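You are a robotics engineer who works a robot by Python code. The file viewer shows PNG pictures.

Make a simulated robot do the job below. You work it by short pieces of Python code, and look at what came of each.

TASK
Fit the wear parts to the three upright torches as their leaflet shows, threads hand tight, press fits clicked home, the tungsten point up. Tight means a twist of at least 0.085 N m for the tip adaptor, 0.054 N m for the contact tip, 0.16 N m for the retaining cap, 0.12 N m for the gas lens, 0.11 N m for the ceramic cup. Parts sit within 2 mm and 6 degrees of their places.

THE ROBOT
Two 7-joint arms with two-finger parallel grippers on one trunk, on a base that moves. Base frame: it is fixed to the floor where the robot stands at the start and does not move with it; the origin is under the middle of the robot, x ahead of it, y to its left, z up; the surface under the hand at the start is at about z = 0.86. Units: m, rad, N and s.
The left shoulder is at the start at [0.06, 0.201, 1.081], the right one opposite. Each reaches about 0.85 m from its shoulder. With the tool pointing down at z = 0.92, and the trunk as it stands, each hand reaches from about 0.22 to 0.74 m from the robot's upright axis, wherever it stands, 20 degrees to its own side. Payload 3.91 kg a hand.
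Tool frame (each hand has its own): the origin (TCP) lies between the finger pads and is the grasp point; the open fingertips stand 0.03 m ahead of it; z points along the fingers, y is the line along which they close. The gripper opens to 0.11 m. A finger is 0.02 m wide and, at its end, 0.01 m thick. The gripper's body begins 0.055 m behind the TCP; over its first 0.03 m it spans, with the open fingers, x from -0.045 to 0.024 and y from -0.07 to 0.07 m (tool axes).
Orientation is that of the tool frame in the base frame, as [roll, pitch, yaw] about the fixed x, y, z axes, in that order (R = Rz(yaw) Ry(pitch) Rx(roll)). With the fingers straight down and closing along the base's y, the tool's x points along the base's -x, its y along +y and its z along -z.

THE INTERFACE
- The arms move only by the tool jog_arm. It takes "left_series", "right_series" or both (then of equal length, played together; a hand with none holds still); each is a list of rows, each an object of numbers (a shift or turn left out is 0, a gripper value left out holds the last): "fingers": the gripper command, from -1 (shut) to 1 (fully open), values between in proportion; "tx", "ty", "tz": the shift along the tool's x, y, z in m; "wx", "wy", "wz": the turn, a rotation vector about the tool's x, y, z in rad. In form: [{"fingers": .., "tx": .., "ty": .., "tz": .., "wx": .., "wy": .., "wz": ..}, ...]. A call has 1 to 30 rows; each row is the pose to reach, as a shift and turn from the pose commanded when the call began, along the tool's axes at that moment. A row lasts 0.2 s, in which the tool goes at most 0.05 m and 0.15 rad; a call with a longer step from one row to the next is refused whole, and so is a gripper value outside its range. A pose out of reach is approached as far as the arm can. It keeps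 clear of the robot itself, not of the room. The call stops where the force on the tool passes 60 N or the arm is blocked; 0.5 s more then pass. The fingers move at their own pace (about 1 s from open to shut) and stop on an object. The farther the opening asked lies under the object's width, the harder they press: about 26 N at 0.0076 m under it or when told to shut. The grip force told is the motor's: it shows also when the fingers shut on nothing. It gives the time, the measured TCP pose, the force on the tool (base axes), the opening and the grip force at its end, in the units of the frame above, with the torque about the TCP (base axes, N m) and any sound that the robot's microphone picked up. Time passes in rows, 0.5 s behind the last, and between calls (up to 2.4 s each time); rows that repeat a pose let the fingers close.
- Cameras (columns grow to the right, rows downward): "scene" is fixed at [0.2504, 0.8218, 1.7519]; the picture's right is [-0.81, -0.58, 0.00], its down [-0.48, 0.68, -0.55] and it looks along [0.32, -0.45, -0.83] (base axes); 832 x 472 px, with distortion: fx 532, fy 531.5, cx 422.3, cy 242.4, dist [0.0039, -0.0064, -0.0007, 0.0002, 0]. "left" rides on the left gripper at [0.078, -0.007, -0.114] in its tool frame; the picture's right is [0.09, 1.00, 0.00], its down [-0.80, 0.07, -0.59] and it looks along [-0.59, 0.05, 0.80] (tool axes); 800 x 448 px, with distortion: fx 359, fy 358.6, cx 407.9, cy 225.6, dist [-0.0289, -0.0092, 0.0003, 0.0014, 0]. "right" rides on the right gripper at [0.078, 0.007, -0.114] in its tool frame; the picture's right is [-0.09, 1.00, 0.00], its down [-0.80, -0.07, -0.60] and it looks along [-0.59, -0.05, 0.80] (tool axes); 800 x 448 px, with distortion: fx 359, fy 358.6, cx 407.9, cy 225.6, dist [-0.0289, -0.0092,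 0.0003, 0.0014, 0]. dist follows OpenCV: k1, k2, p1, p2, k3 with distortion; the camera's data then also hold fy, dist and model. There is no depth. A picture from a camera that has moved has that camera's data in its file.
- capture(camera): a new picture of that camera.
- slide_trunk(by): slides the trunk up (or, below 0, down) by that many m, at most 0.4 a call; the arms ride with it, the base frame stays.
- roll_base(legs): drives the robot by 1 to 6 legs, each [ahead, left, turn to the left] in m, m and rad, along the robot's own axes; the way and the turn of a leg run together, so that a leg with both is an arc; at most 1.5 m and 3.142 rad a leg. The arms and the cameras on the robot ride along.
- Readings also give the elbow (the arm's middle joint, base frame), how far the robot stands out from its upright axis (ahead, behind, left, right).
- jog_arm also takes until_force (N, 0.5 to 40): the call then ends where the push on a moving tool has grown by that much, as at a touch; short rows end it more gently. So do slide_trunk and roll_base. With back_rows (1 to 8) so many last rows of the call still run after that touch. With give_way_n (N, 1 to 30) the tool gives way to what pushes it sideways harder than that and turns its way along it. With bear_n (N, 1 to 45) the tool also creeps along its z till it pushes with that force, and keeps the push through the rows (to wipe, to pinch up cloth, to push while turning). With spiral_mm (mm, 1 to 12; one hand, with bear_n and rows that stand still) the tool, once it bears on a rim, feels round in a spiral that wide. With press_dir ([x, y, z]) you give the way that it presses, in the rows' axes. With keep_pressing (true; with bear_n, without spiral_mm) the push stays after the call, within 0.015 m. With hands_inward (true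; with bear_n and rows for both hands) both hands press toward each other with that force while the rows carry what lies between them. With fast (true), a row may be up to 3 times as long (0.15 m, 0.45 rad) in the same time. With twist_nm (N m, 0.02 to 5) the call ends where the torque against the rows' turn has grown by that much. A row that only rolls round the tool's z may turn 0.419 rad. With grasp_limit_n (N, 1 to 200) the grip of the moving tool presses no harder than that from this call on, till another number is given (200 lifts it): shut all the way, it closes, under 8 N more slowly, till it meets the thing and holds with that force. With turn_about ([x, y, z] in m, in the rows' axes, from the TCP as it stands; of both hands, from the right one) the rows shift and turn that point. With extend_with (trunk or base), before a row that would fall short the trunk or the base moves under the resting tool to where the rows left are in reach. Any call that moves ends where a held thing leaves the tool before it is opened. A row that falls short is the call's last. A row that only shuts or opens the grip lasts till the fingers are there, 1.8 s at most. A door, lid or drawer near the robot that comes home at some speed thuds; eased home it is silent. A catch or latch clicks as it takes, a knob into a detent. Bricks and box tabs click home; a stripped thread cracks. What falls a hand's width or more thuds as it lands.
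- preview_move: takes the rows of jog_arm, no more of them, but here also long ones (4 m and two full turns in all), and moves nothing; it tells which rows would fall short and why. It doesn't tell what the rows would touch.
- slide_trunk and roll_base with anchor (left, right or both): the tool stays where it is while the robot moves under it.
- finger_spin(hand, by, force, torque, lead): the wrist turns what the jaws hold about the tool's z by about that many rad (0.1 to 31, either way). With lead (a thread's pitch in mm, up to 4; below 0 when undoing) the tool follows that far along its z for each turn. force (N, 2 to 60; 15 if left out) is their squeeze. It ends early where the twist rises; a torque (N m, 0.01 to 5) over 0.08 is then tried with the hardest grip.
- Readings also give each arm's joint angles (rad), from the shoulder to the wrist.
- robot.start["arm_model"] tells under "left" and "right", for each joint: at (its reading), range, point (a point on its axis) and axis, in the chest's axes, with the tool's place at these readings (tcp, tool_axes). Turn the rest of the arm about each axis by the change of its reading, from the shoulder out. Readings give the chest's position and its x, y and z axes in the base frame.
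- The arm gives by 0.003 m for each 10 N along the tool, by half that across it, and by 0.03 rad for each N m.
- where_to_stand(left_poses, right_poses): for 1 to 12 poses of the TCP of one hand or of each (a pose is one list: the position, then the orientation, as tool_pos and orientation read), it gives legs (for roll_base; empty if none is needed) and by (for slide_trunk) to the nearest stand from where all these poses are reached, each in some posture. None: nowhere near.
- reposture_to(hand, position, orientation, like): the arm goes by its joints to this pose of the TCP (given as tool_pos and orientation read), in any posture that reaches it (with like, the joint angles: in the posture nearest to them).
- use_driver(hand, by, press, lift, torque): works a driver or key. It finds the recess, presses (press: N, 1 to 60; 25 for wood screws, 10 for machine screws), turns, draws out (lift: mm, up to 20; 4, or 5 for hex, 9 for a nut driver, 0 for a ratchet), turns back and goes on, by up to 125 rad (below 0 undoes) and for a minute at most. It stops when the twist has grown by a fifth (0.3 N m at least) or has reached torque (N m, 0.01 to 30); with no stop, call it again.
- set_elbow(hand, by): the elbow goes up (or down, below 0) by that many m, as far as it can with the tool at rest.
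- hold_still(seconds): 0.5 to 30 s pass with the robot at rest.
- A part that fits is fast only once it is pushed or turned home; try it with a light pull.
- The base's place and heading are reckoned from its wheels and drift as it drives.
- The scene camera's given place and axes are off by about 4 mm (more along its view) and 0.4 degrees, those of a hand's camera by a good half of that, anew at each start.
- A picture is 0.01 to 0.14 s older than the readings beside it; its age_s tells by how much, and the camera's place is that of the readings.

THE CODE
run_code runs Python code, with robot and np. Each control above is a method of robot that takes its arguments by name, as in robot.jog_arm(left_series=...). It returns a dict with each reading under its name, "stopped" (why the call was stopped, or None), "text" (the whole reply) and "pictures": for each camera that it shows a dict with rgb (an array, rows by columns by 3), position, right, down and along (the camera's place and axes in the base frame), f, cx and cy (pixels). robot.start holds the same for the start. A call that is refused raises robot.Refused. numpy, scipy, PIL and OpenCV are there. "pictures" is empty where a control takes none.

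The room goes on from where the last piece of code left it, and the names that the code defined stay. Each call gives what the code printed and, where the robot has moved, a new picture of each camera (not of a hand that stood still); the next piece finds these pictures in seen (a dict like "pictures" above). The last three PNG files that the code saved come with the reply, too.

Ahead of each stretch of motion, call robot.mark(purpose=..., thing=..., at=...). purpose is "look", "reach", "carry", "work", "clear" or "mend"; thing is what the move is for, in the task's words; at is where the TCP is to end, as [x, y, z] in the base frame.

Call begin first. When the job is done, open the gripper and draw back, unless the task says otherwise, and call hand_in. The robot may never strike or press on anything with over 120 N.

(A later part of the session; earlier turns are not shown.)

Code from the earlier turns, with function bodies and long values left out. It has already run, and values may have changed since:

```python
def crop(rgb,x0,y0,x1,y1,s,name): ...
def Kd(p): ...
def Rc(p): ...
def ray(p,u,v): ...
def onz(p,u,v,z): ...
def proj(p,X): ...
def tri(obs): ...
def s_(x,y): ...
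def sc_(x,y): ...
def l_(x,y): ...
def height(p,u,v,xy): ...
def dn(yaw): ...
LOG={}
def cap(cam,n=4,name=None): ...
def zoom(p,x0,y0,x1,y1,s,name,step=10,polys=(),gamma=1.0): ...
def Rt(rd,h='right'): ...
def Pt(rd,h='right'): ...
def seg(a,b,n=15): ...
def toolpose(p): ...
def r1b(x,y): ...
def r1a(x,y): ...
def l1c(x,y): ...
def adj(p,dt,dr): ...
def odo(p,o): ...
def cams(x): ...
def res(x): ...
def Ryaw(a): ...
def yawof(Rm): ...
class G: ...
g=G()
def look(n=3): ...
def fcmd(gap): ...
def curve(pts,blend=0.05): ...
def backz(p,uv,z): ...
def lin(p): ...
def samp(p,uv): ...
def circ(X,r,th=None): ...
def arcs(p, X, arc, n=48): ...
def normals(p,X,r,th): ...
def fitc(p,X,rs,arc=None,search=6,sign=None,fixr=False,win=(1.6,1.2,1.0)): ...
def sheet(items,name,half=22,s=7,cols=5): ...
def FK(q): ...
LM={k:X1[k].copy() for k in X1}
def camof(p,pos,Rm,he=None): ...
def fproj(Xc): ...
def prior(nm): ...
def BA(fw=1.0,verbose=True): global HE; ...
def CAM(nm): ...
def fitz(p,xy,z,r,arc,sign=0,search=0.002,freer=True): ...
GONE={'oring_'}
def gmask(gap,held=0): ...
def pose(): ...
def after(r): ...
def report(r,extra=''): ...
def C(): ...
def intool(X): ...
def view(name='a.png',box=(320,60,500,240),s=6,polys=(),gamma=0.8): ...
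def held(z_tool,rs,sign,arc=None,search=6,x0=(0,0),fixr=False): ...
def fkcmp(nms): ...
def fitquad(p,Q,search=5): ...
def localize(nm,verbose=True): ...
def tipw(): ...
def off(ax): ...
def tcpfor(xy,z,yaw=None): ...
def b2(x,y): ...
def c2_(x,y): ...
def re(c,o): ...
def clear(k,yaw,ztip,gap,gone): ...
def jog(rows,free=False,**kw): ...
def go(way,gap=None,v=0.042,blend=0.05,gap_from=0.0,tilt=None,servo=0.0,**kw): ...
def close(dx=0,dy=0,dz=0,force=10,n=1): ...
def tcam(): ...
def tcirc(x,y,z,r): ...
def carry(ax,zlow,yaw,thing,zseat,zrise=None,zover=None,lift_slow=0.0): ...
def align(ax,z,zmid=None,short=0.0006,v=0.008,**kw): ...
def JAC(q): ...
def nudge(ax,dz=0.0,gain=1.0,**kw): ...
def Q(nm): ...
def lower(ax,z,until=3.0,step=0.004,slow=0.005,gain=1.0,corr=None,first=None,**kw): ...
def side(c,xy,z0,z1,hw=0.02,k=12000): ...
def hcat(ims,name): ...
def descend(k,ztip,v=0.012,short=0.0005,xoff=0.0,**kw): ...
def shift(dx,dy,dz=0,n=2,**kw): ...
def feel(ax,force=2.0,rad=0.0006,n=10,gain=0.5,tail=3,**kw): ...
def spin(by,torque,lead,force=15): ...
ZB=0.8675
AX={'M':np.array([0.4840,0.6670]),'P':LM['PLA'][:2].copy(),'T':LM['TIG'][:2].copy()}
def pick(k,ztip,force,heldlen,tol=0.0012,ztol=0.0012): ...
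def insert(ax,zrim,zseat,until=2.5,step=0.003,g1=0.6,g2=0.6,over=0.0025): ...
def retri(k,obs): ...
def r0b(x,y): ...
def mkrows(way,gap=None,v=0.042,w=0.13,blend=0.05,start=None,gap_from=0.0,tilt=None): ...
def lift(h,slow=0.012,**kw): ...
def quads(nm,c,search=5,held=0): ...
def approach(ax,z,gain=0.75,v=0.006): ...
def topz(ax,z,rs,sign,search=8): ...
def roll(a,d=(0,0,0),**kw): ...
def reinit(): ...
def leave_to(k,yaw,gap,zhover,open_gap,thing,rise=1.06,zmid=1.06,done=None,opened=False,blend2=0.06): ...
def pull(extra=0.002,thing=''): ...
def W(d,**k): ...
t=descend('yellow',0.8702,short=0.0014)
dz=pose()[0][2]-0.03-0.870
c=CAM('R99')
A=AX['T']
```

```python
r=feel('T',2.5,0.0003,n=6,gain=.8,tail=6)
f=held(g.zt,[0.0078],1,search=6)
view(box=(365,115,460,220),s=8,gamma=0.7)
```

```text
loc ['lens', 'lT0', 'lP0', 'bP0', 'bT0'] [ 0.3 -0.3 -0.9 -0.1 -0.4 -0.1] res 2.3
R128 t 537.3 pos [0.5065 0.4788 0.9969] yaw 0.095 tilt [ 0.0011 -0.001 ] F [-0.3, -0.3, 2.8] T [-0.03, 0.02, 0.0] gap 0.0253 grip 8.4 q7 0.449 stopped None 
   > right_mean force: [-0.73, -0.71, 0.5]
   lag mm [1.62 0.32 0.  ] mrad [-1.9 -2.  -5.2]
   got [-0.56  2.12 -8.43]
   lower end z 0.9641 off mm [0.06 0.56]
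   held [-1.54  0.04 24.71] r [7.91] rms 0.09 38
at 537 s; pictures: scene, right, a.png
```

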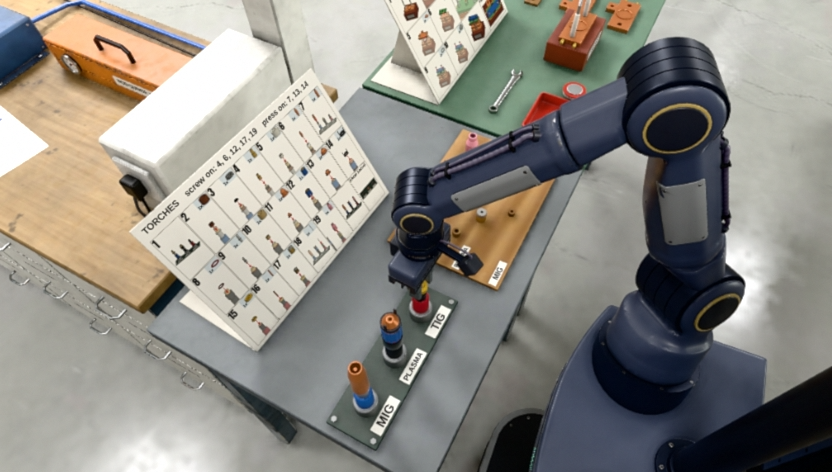

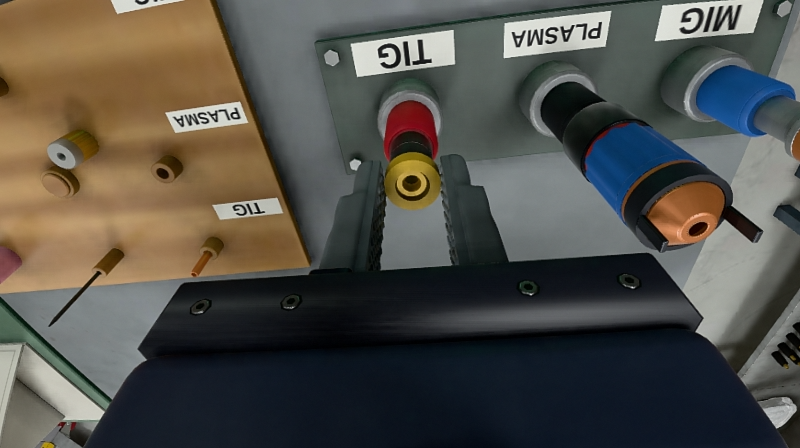

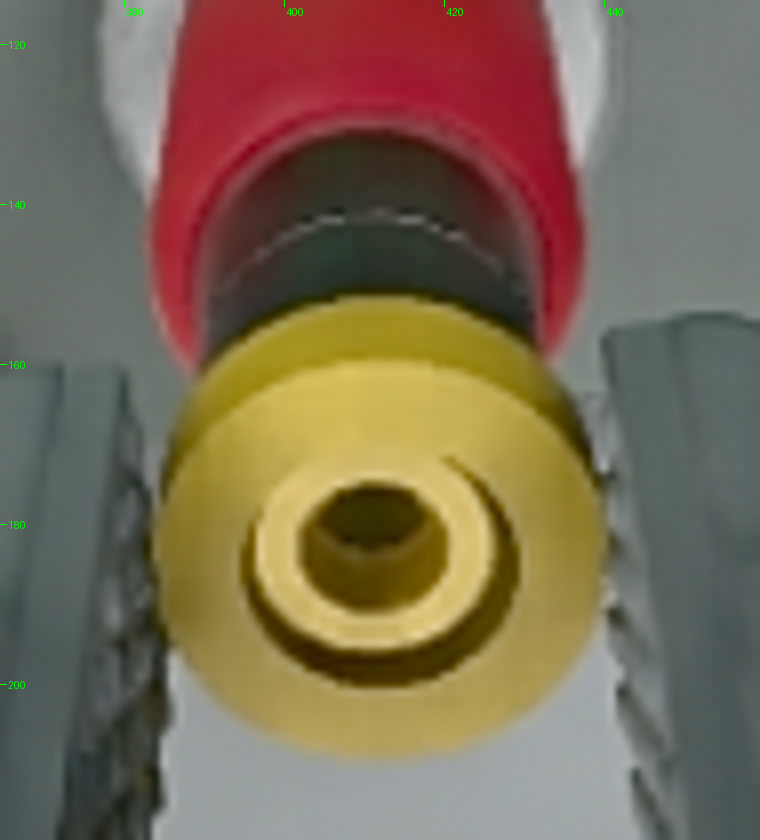

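```python
leave_to('collet',0.1,0.022,0.950,0.036,'collet',rise=1.045,zmid=1.03,done='yellow insulator ring')
c=C(); X=LM['collet']; u,v=proj(c,X[None])[0]; print(u,v, intool(X))
f=fitc(c,X,[0.002,0.003],sign=[1,0],search=4); print(f['X'],f['r'],f['rms'])
view(box=(int(u-30),int(v-55),int(u+30),int(v+15)),s=14,gamma=.7,polys=[proj(c,circ(np.r_[X[:2],0.879],0.003)),proj(c,circ(np.r_[X[:2],0.879],0.008)),proj(c,circ(np.r_[X[:2],ZB],0.008))])
pl=cap('left',4); zoom(pl,15,110,115,190,9,'c.png',10,gamma=0.65)
zoom(LOG['R100'],700,75,800,135,10,'b.png',20)
```

```text
loc ['collet', 'bT0'] [-0.1 -0.3 -0.1 -0.4  0.2  0.1] res 1.0
R129 t 540.7 pos [0.6257 0.3051 0.9511] yaw 0.099 tilt [0.0051 0.0009] F [0.4, 0.3, -0.5] T [-0.05, 0.03, -0.02] gap 0.023 grip 0.1 q7 -0.068 stopped None 
   lag mm [-2.19 -0.36  1.06] mrad [ 2.1 -0.1 -1.5]
   err mm [-2.19 -0.36  1.06] rows 9
411.611624601868 167.79778074698794 [-0.00222669 -0.00008013  0.04364151]
[0.62784081 0.30541458 0.90741618] [0.00207604 0.00207601] 0.06229363692689506
at 541 s; pictures: scene, right, a.png, c.png, b.png
```

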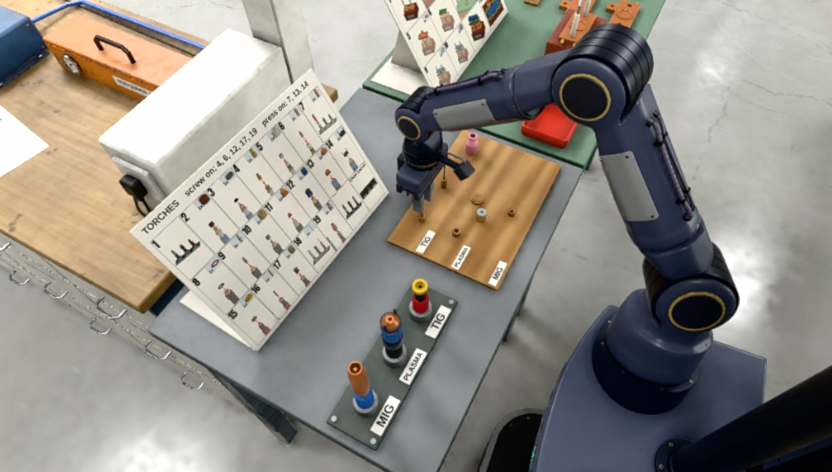

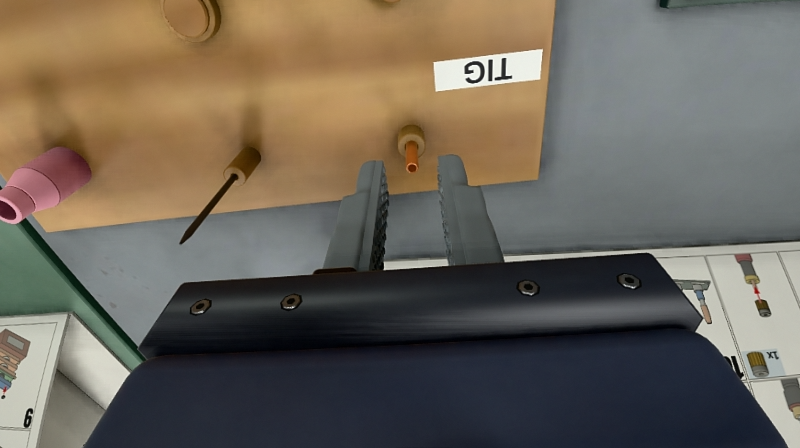

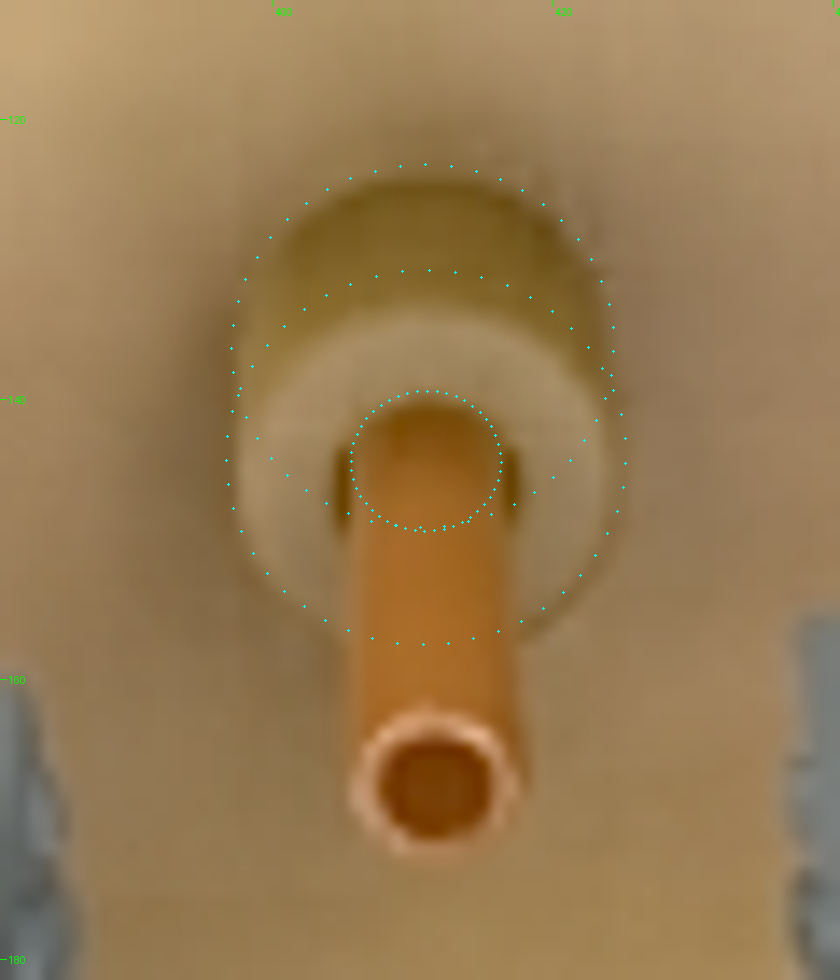

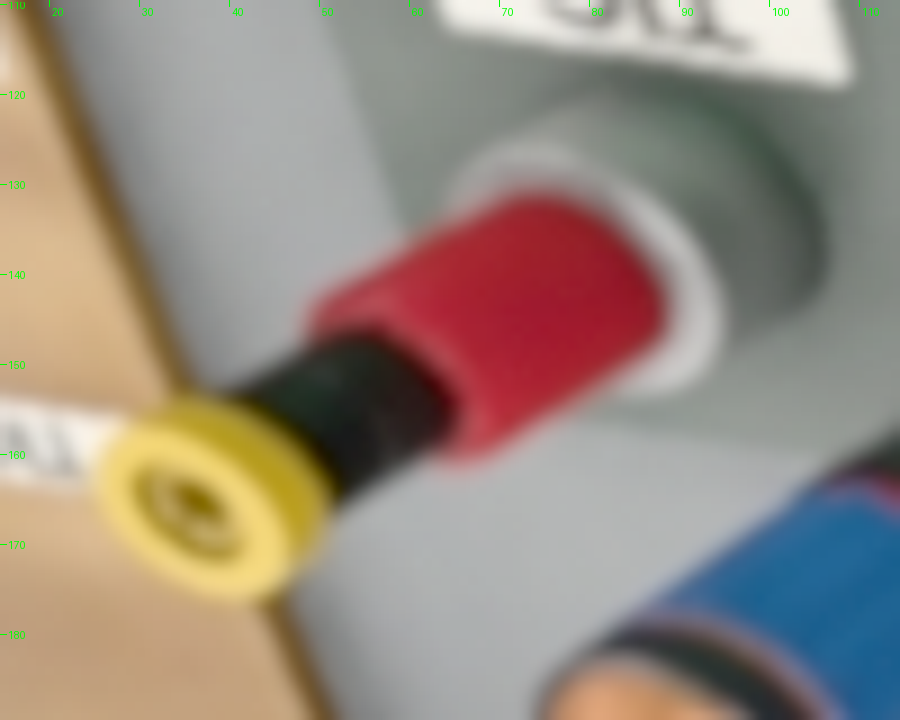

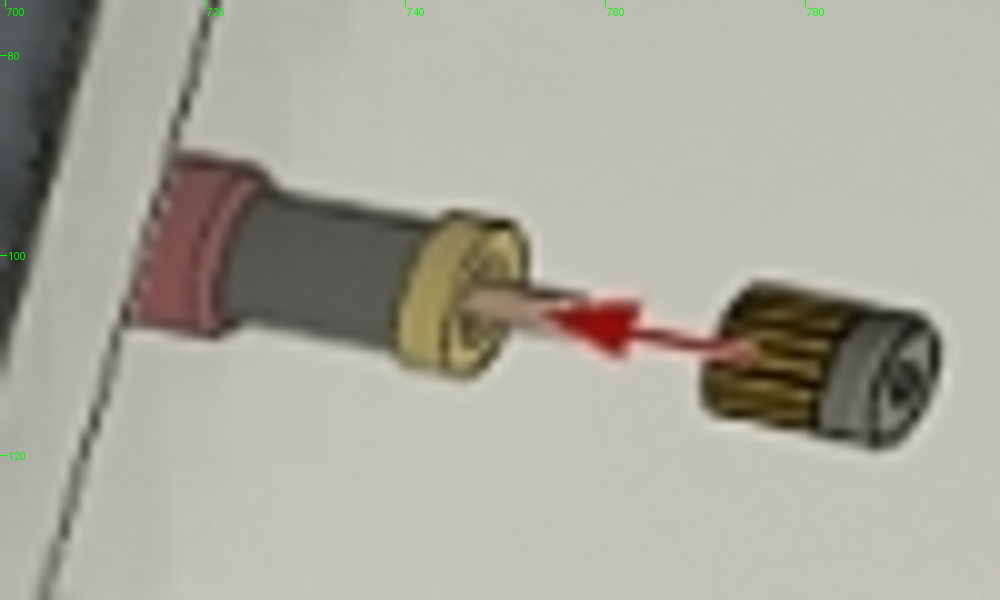

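```python
robot.mark(purpose='reach',thing='collet',at=[0.6279,0.3054,0.9254])
t=descend('collet',0.8958,short=0.0010)
```

```text
loc ['collet', 'bT0'] [ 0.2 -0.3  0.3 -0.3  0.4  0.3] res 0.9
R130 t 542.4 pos [0.628  0.3065 0.9258] yaw 0.098 tilt [0.0059 0.0019] F [-0.1, 0.3, 0.3] T [0.03, -0.01, 0.0] gap 0.023 grip 0.1 q7 -0.075 stopped None 
   lag mm [-0.76  0.97  0.94] mrad [ 2.9  0.9 -1.7]
   part in tool [ 0.2  -1.21 18.42] tips z 0.8958
at 542 s; pictures: scene, right
```

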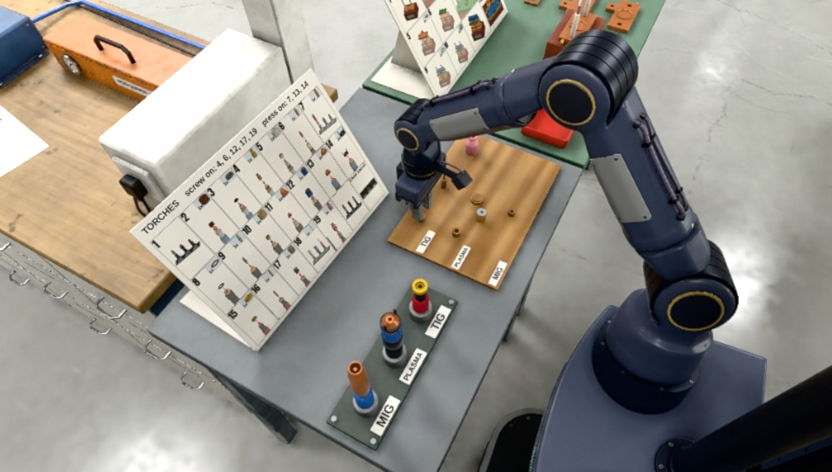

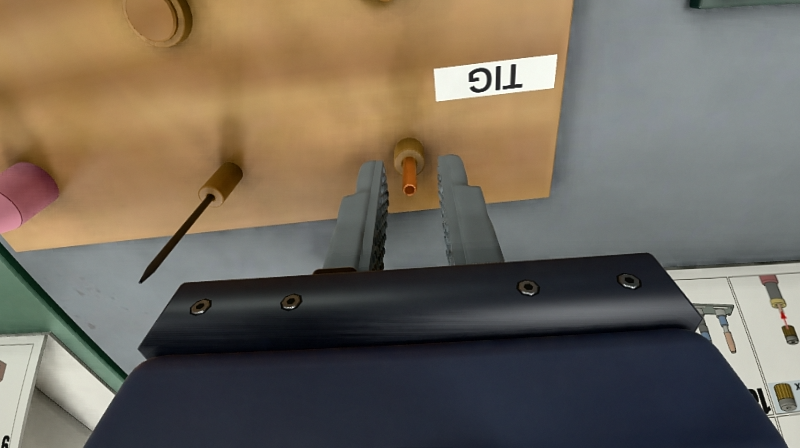

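```python
GONE.add('collet'); g.held=0.028
close(0,-0.0011,0,force=11)
g.zt=pose()[0][2]-LM['collet'][2]; g.zb=pose()[0][2]-ZB; print(g.zt,g.zb)
f=held(g.zt,[0.00205],1,search=6)
view(box=(385,130,440,205),s=12,gamma=0.7)
```

```text
loc ['bT0'] [ 0.1 -0.3 -0.1 -0.2 -0.1 -0.1] res 0.6
R131 t 544.3 pos [0.6285 0.3052 0.9258] yaw 0.098 tilt [0.0008 0.0001] F [-0.1, -0.7, 3.1] T [0.03, 0.06, 0.0] gap 0.0054 grip 11.0 q7 -0.075 stopped None 
   > right_mean force: [-0.08, 0.2, 1.67]
   lag mm [-0.28  0.62  0.72] mrad [-2.2 -0.9 -2.2]
0.018337857453950224 0.05825403975731436
   held [ 0.46  0.48 18.34] r [2.39] rms 0.09 32
at 544 s; pictures: scene, right, a.png
```

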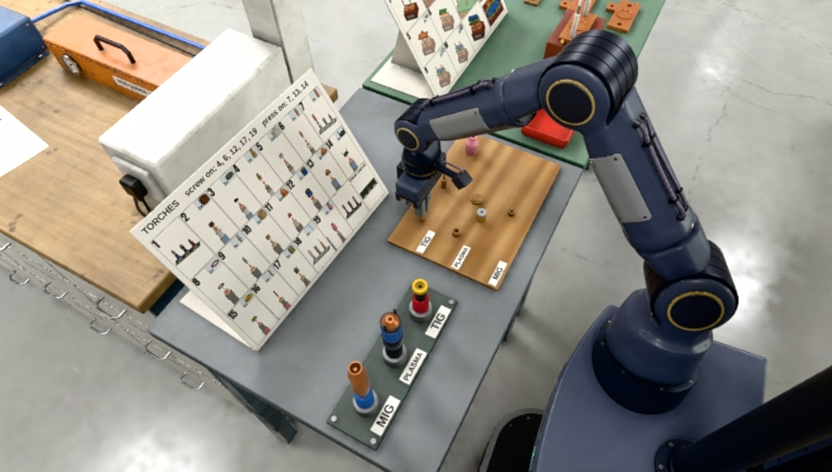

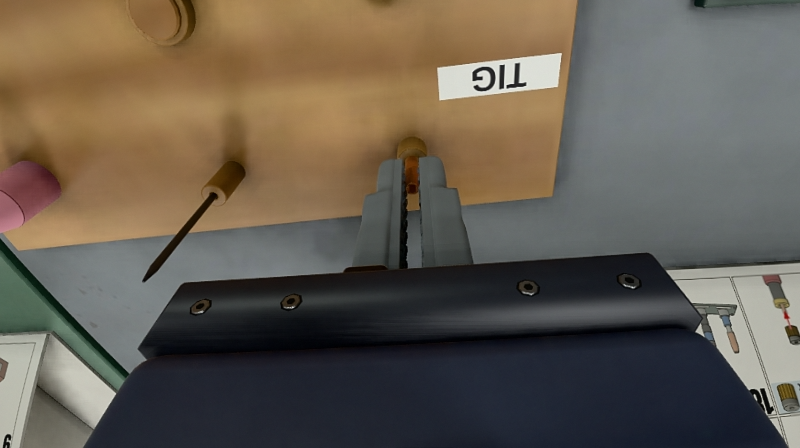

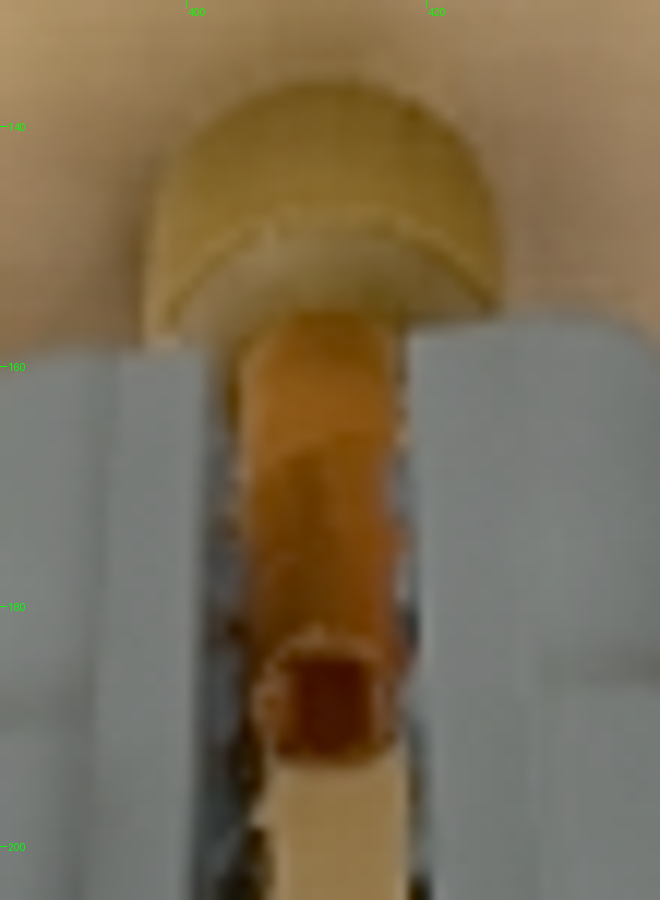

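```python
g.tip=np.array([0.0003,0.0,0.0583])
robot.mark(purpose='carry',thing='collet',at=[0.508,0.4785,1.0065])
lift(0.020,slow=0.010)
view(name='b.png',box=(385,125,440,205),s=11,gamma=0.7,polys=[proj(C(),circ(tipw(),0.003))])
g.cp=g.cp+0.6*(pose()[0]-g.cp)
carry('T',0.984,0.1,'collet',0.948,zrise=1.03,zover=1.075)
view(box=(385,115,440,205),s=11,gamma=0.7,polys=[proj(C(),circ(tipw(),0.003)),proj(C(),circ(np.r_[AX['T'],0.9702],0.0043))])
pl=cap('left',4); zoom(pl,0,125,75,200,12,'c.png',10,gamma=0.65)
```

```text
loc ['bT0'] [-0.1 -0.1 -0.1 -0.1  0.1 -0.3] res 0.7
R132 t 545.7 pos [0.6287 0.3061 0.9459] yaw 0.097 tilt [0.0022 0.0002] F [-0.4, 0.5, 0.3] T [0.0, 0.01, 0.04] gap 0.0054 grip 11.1 q7 -0.08 stopped None 
   lag mm [-0.07  1.47  0.85] mrad [-0.8 -0.8 -3.1]
   loc ['lens', 'lT0', 'bP0', 'bT0'] [-1.  -0.3 -0.6  0.   1.4 -0. ] res 1.9
R133 t 547.9 pos [0.5074 0.4774 1.0442] yaw 0.098 tilt [0.0014 0.0009] F [-0.4, -0.2, 0.6] T [-0.04, 0.02, 0.03] gap 0.0054 grip 11.3 q7 0.478 stopped None 
   lag mm [-0.9  -1.09  1.86] mrad [-1.6 -0.1 -2. ]
   err mm [-0.9  -1.09  1.86] rows 9
   lower end z 0.9859 off mm [-0.95 -1.01]
at 548 s; pictures: scene, right, b.png, a.png, c.png
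```

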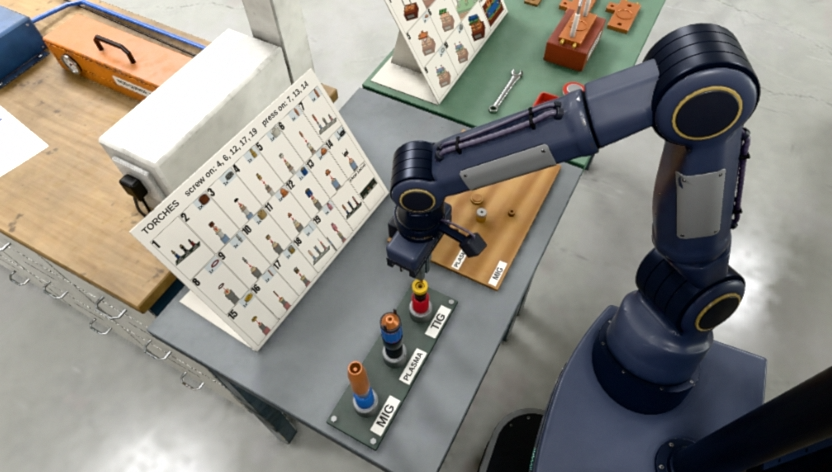

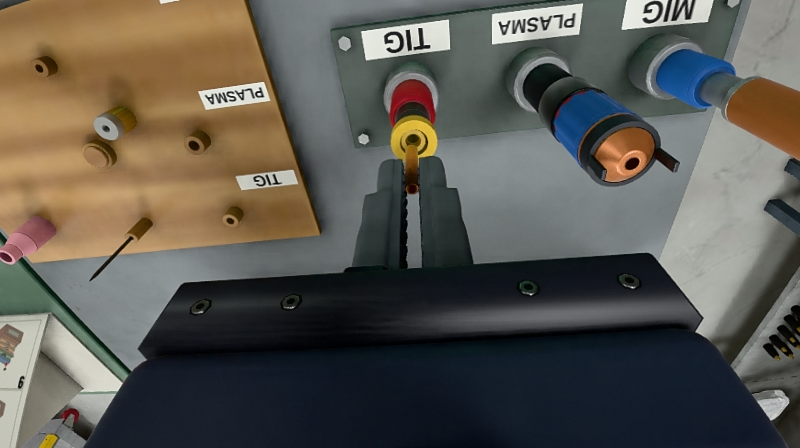

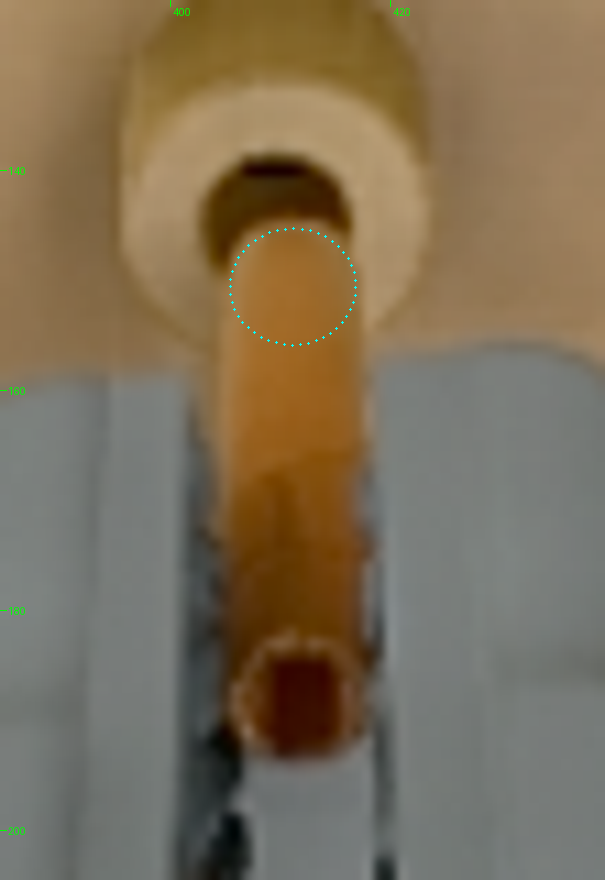

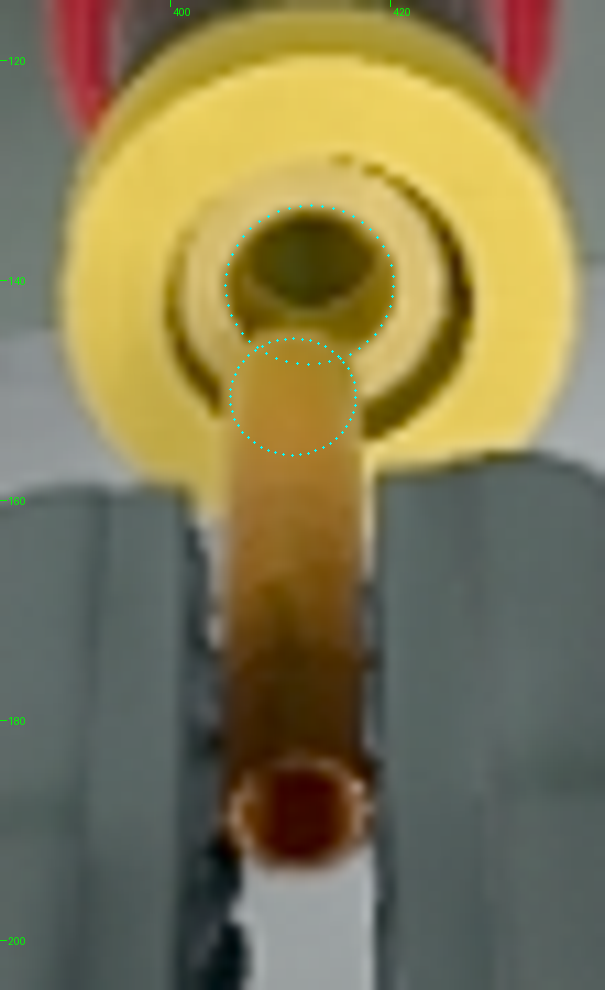

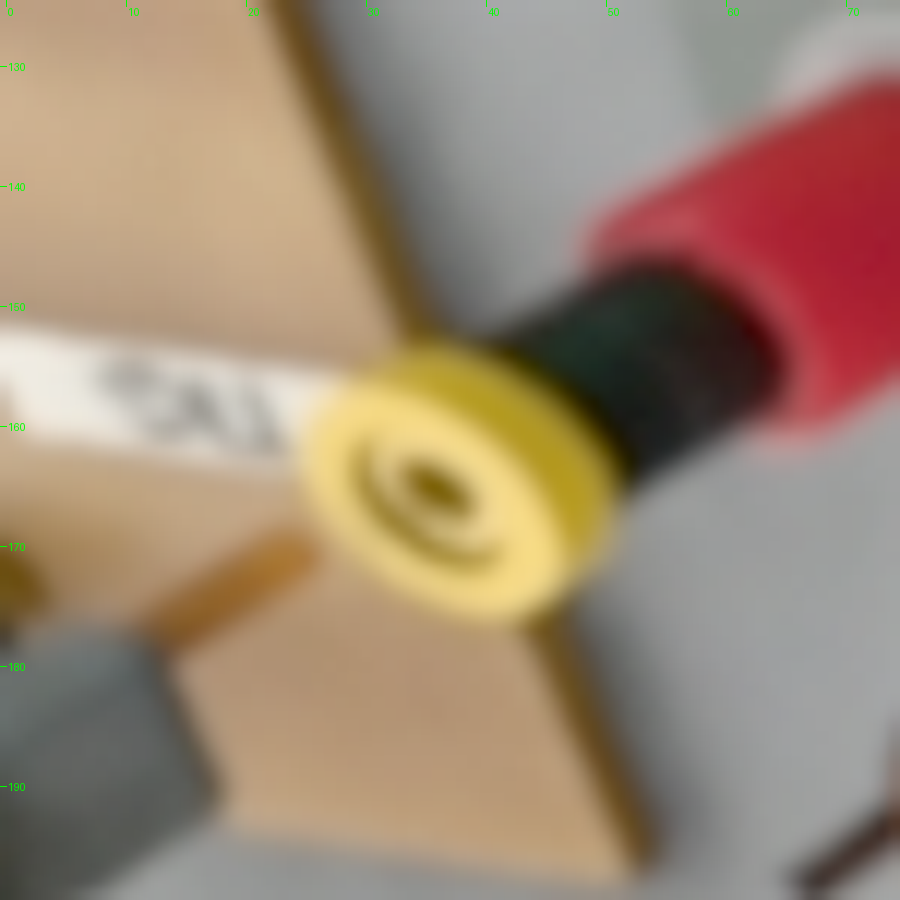

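```python
g.tip=np.array([0.0005,0.0,0.0583])
approach('T',0.9740,gain=0.6)
view(box=(385,115,440,205),s=11,gamma=0.7,polys=[proj(C(),circ(tipw(),0.0032)),proj(C(),circ(np.r_[AX['T'],0.9702],0.0043))])
```

```text
loc ['lens', 'lT0', 'bP0', 'bT0'] [ 0.3 -0.6  0.4 -1.8 -0.9 -0.5] res 1.5
R134 t 549.1 pos [0.5092 0.4786 1.0297] yaw 0.098 tilt [ 0.0002 -0.0007] F [0.5, 0.2, -0.4] T [0.02, -0.01, 0.06] gap 0.0054 grip 11.1 q7 0.457 stopped None 
   lag mm [ 0.36 -0.35 -1.05] mrad [-2.8 -1.7 -2.2]
   lower end z 0.9714 off mm [0.76 0.1 ]
at 549 s; pictures: scene, right, a.png
```

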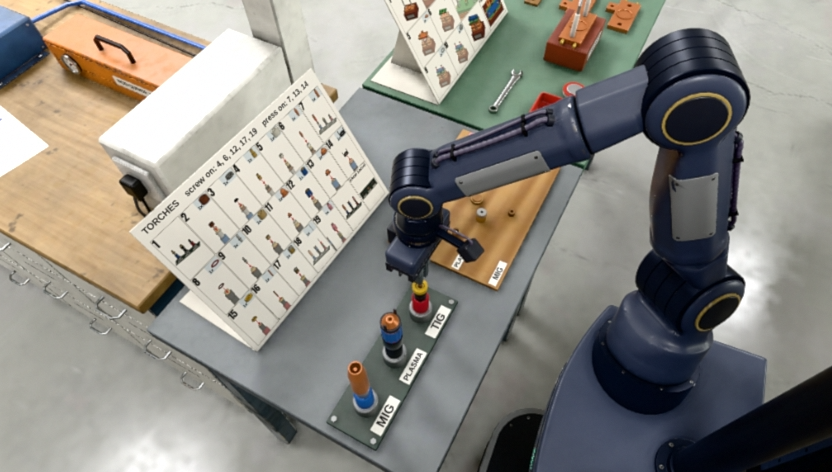

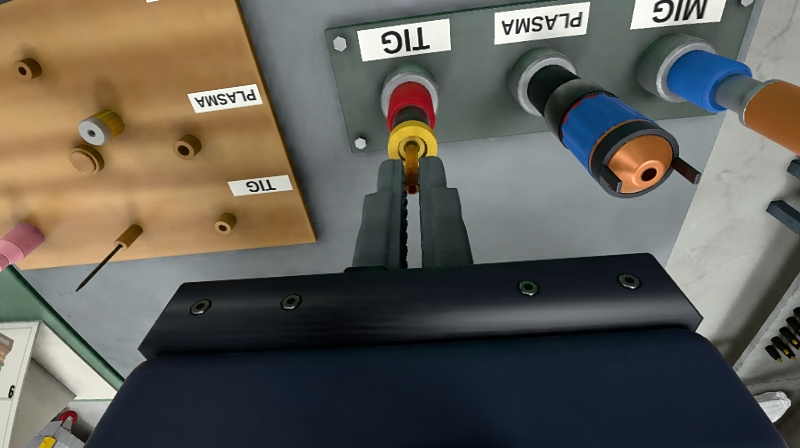

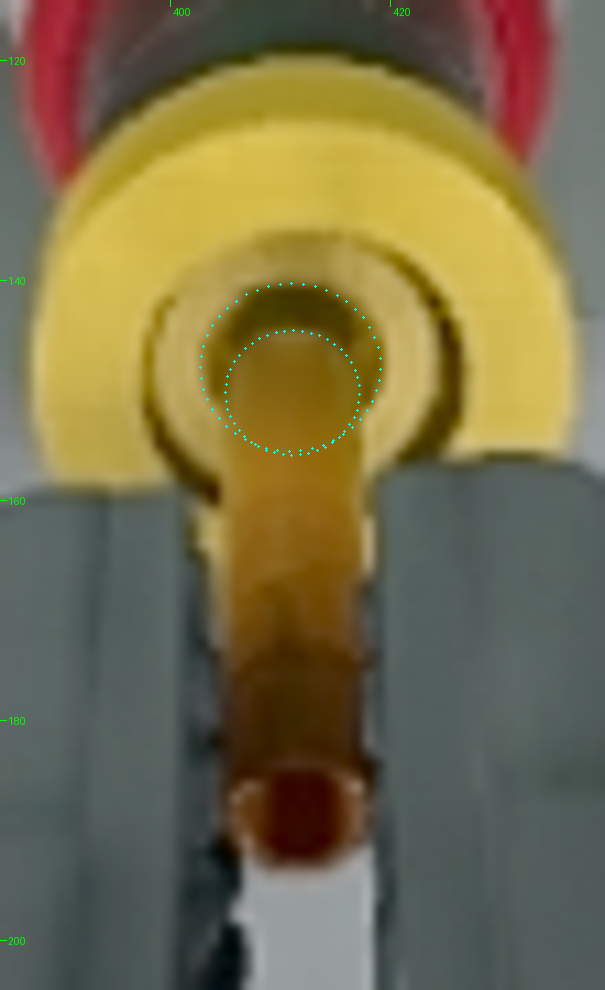

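```python
lower('T',0.9445,until=3.0,step=0.002,slow=0.008,gain=0.85)
view(box=(375,135,450,215),s=11,gamma=0.7,polys=[proj(C(),circ(np.r_[AX['T'],0.9702],0.0043))])
```

```text
loc ['lens', 'lT0', 'lP0', 'bP0', 'bT0'] [ 0.2 -0.6 -0.3 -0.7 -0.2 -0.5] res 2.4
R135 t 552.1 pos [0.5092 0.4791 1.0099] yaw 0.098 tilt [-0.0004  0.0001] F [-0.8, -0.7, -1.5] T [-0.05, 0.02, -0.04] gap 0.0054 grip 10.8 q7 0.452 stopped stopped in row 12 (right hand): the force on the tool changed by as much as was asked; the commanded pose now lies on the row's line, as far along as the tool got 
   > stopped in row 12 (right hand): the force on the tool changed by as much as was asked; the commanded pose now lies on the row's line, as far along as the tool got
   lag mm [1.02 0.24 0.  ] mrad [-3.4 -0.9 -2. ]
   corr [-0.64 -0.08] got [ -0.03   0.47 -19.81]
   lower end z 0.9516 off mm [0.73 0.57]
at 552 s; pictures: scene, right, a.png
```

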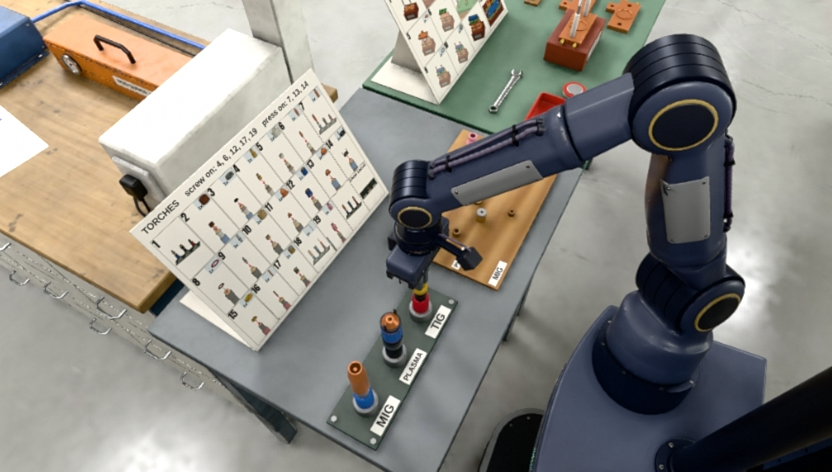

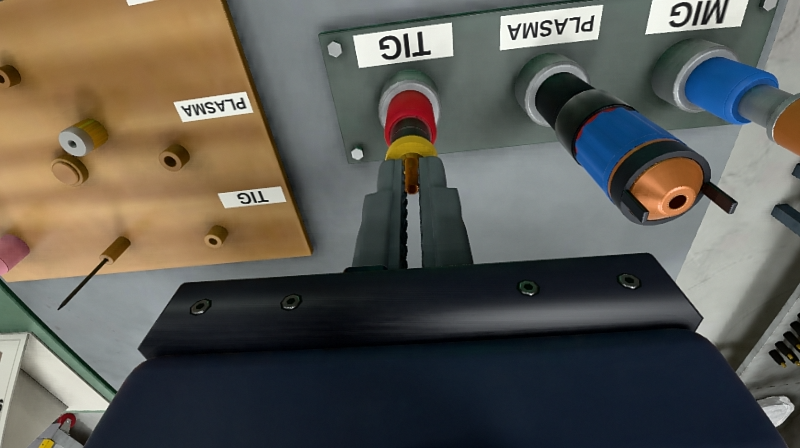

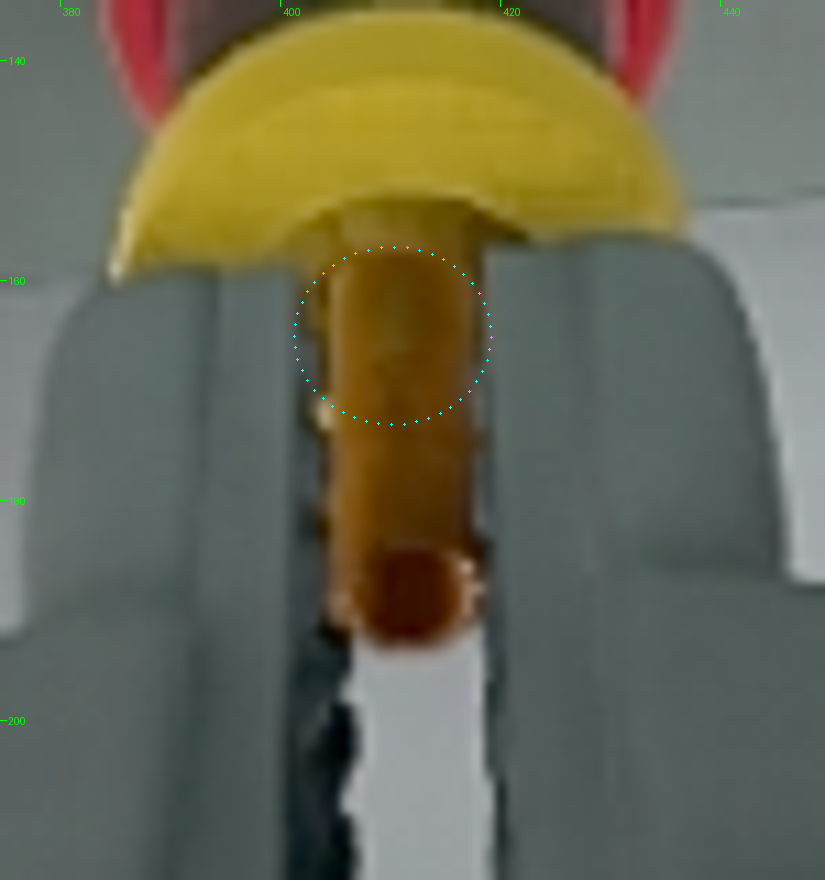

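```python
r=feel('T',2.5,0.0,n=3,gain=.9,tail=5)
view(box=(375,135,450,215),s=11,gamma=0.7,polys=[proj(C(),circ(np.r_[AX['T'],0.9702],0.0043))])
```

```text
loc ['lens', 'lT0', 'lP0', 'bP0', 'bT0'] [ 0.6  0.5  0.2  0.1 -0.9  0.6] res 2.1
R136 t 553.8 pos [0.5092 0.479  1.0062] yaw 0.098 tilt [ 0.0003 -0.001 ] F [-1.0, -0.7, 2.2] T [-0.03, -0.03, -0.01] gap 0.0054 grip 11.4 q7 0.45 stopped None 
   > right_mean force: [-0.87, -0.85, 1.4]
   lag mm [1.6  0.63 0.  ] mrad [-2.7 -2.  -1.8]
   got [-0.02 -0.08 -3.61]
   lower end z 0.9479 off mm [0.71 0.48]
at 554 s; pictures: scene, right, a.png
```

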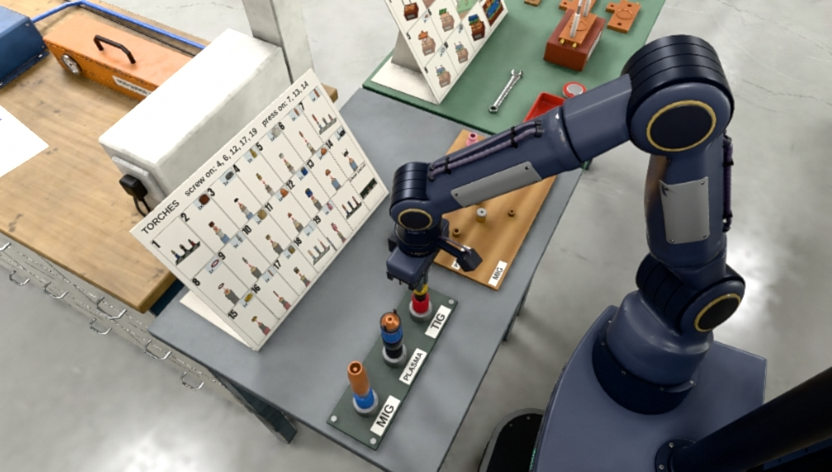

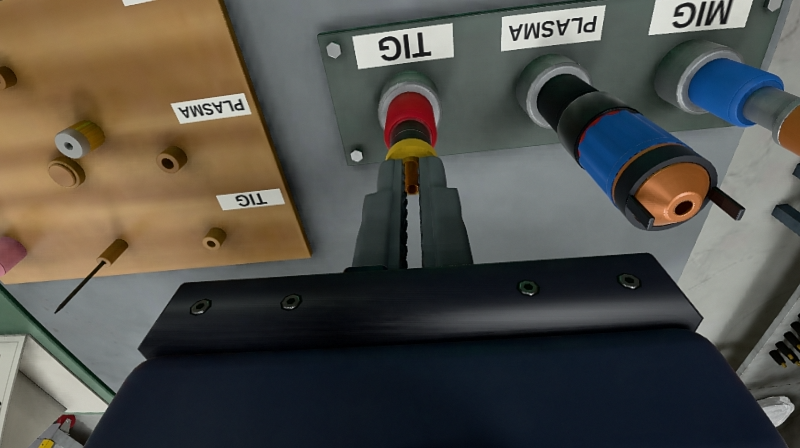

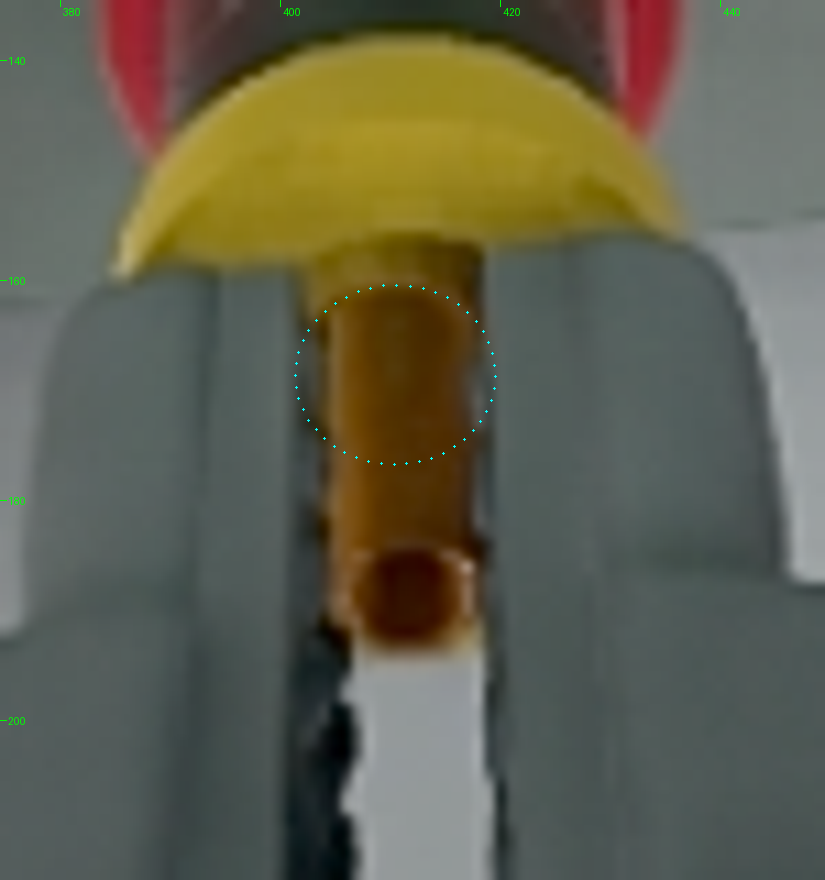

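```python
cl={y:clear('lens',y,0.873,0.034,GONE) for y in (-0.4,-0.2,0.0,0.2,0.4)}; print(cl)
yaw=max((y for y in cl if cl[y][0]>0.008),default=-0.4)
leave_to('lens',yaw,0.034,0.933,0.018,'gas lens',rise=1.055,zmid=1.02,done='collet')
c=C(); X=LM['lens']; u,v=proj(c,X[None])[0]; print(u,v, intool(X))
f=fitc(c,X,[0.0029,0.0096],sign=[1,-1],search=4); print(f['X'],f['r'],f['rms'])
view(box=(int(u-35),int(v-50),int(u+35),int(v+25)),s=12,gamma=.7,polys=[proj(c,circ(np.r_[X[:2],ZB],0.0105))])
pl=cap('left',4); zoom(pl,5,125,80,200,12,'c.png',10,gamma=0.65)
```

```text
{-0.4: (np.float64(0.019142523413132682), 'disc'), -0.2: (np.float64(0.014034407983295834), 'disc'), 0.0: (np.float64(0.009067800589953665), 'disc'), 0.2: (np.float64(0.005661814580261585), 'disc'), 0.4: (np.float64(0.004821566507010858), 'disc')}
   loc ['lens', 'bP0', 'bT0'] [-0.3 -0.7  0.2  1.2 -0.1  0.8] res 1.1
R137 t 557.1 pos [0.5307 0.2313 0.9318] yaw -0.000 tilt [ 0.006  -0.0036] F [0.8, -0.2, 0.1] T [0.01, -0.02, 0.02] gap 0.0339 grip 0.0 q7 -0.126 stopped None 
   lag mm [ 0.02 -3.15 -1.18] mrad [ 3.  -4.6 -0.2]
   err mm [ 0.02 -3.15 -1.18] rows 10
417.4035392587571 165.76420386519794 [0.00016448 0.00290964 0.04061371]
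[0.53074061 0.23448245 0.89121928] [0.00310211 0.00956102] 0.06827446555850927
at 557 s; pictures: scene, right, a.png, c.png
```

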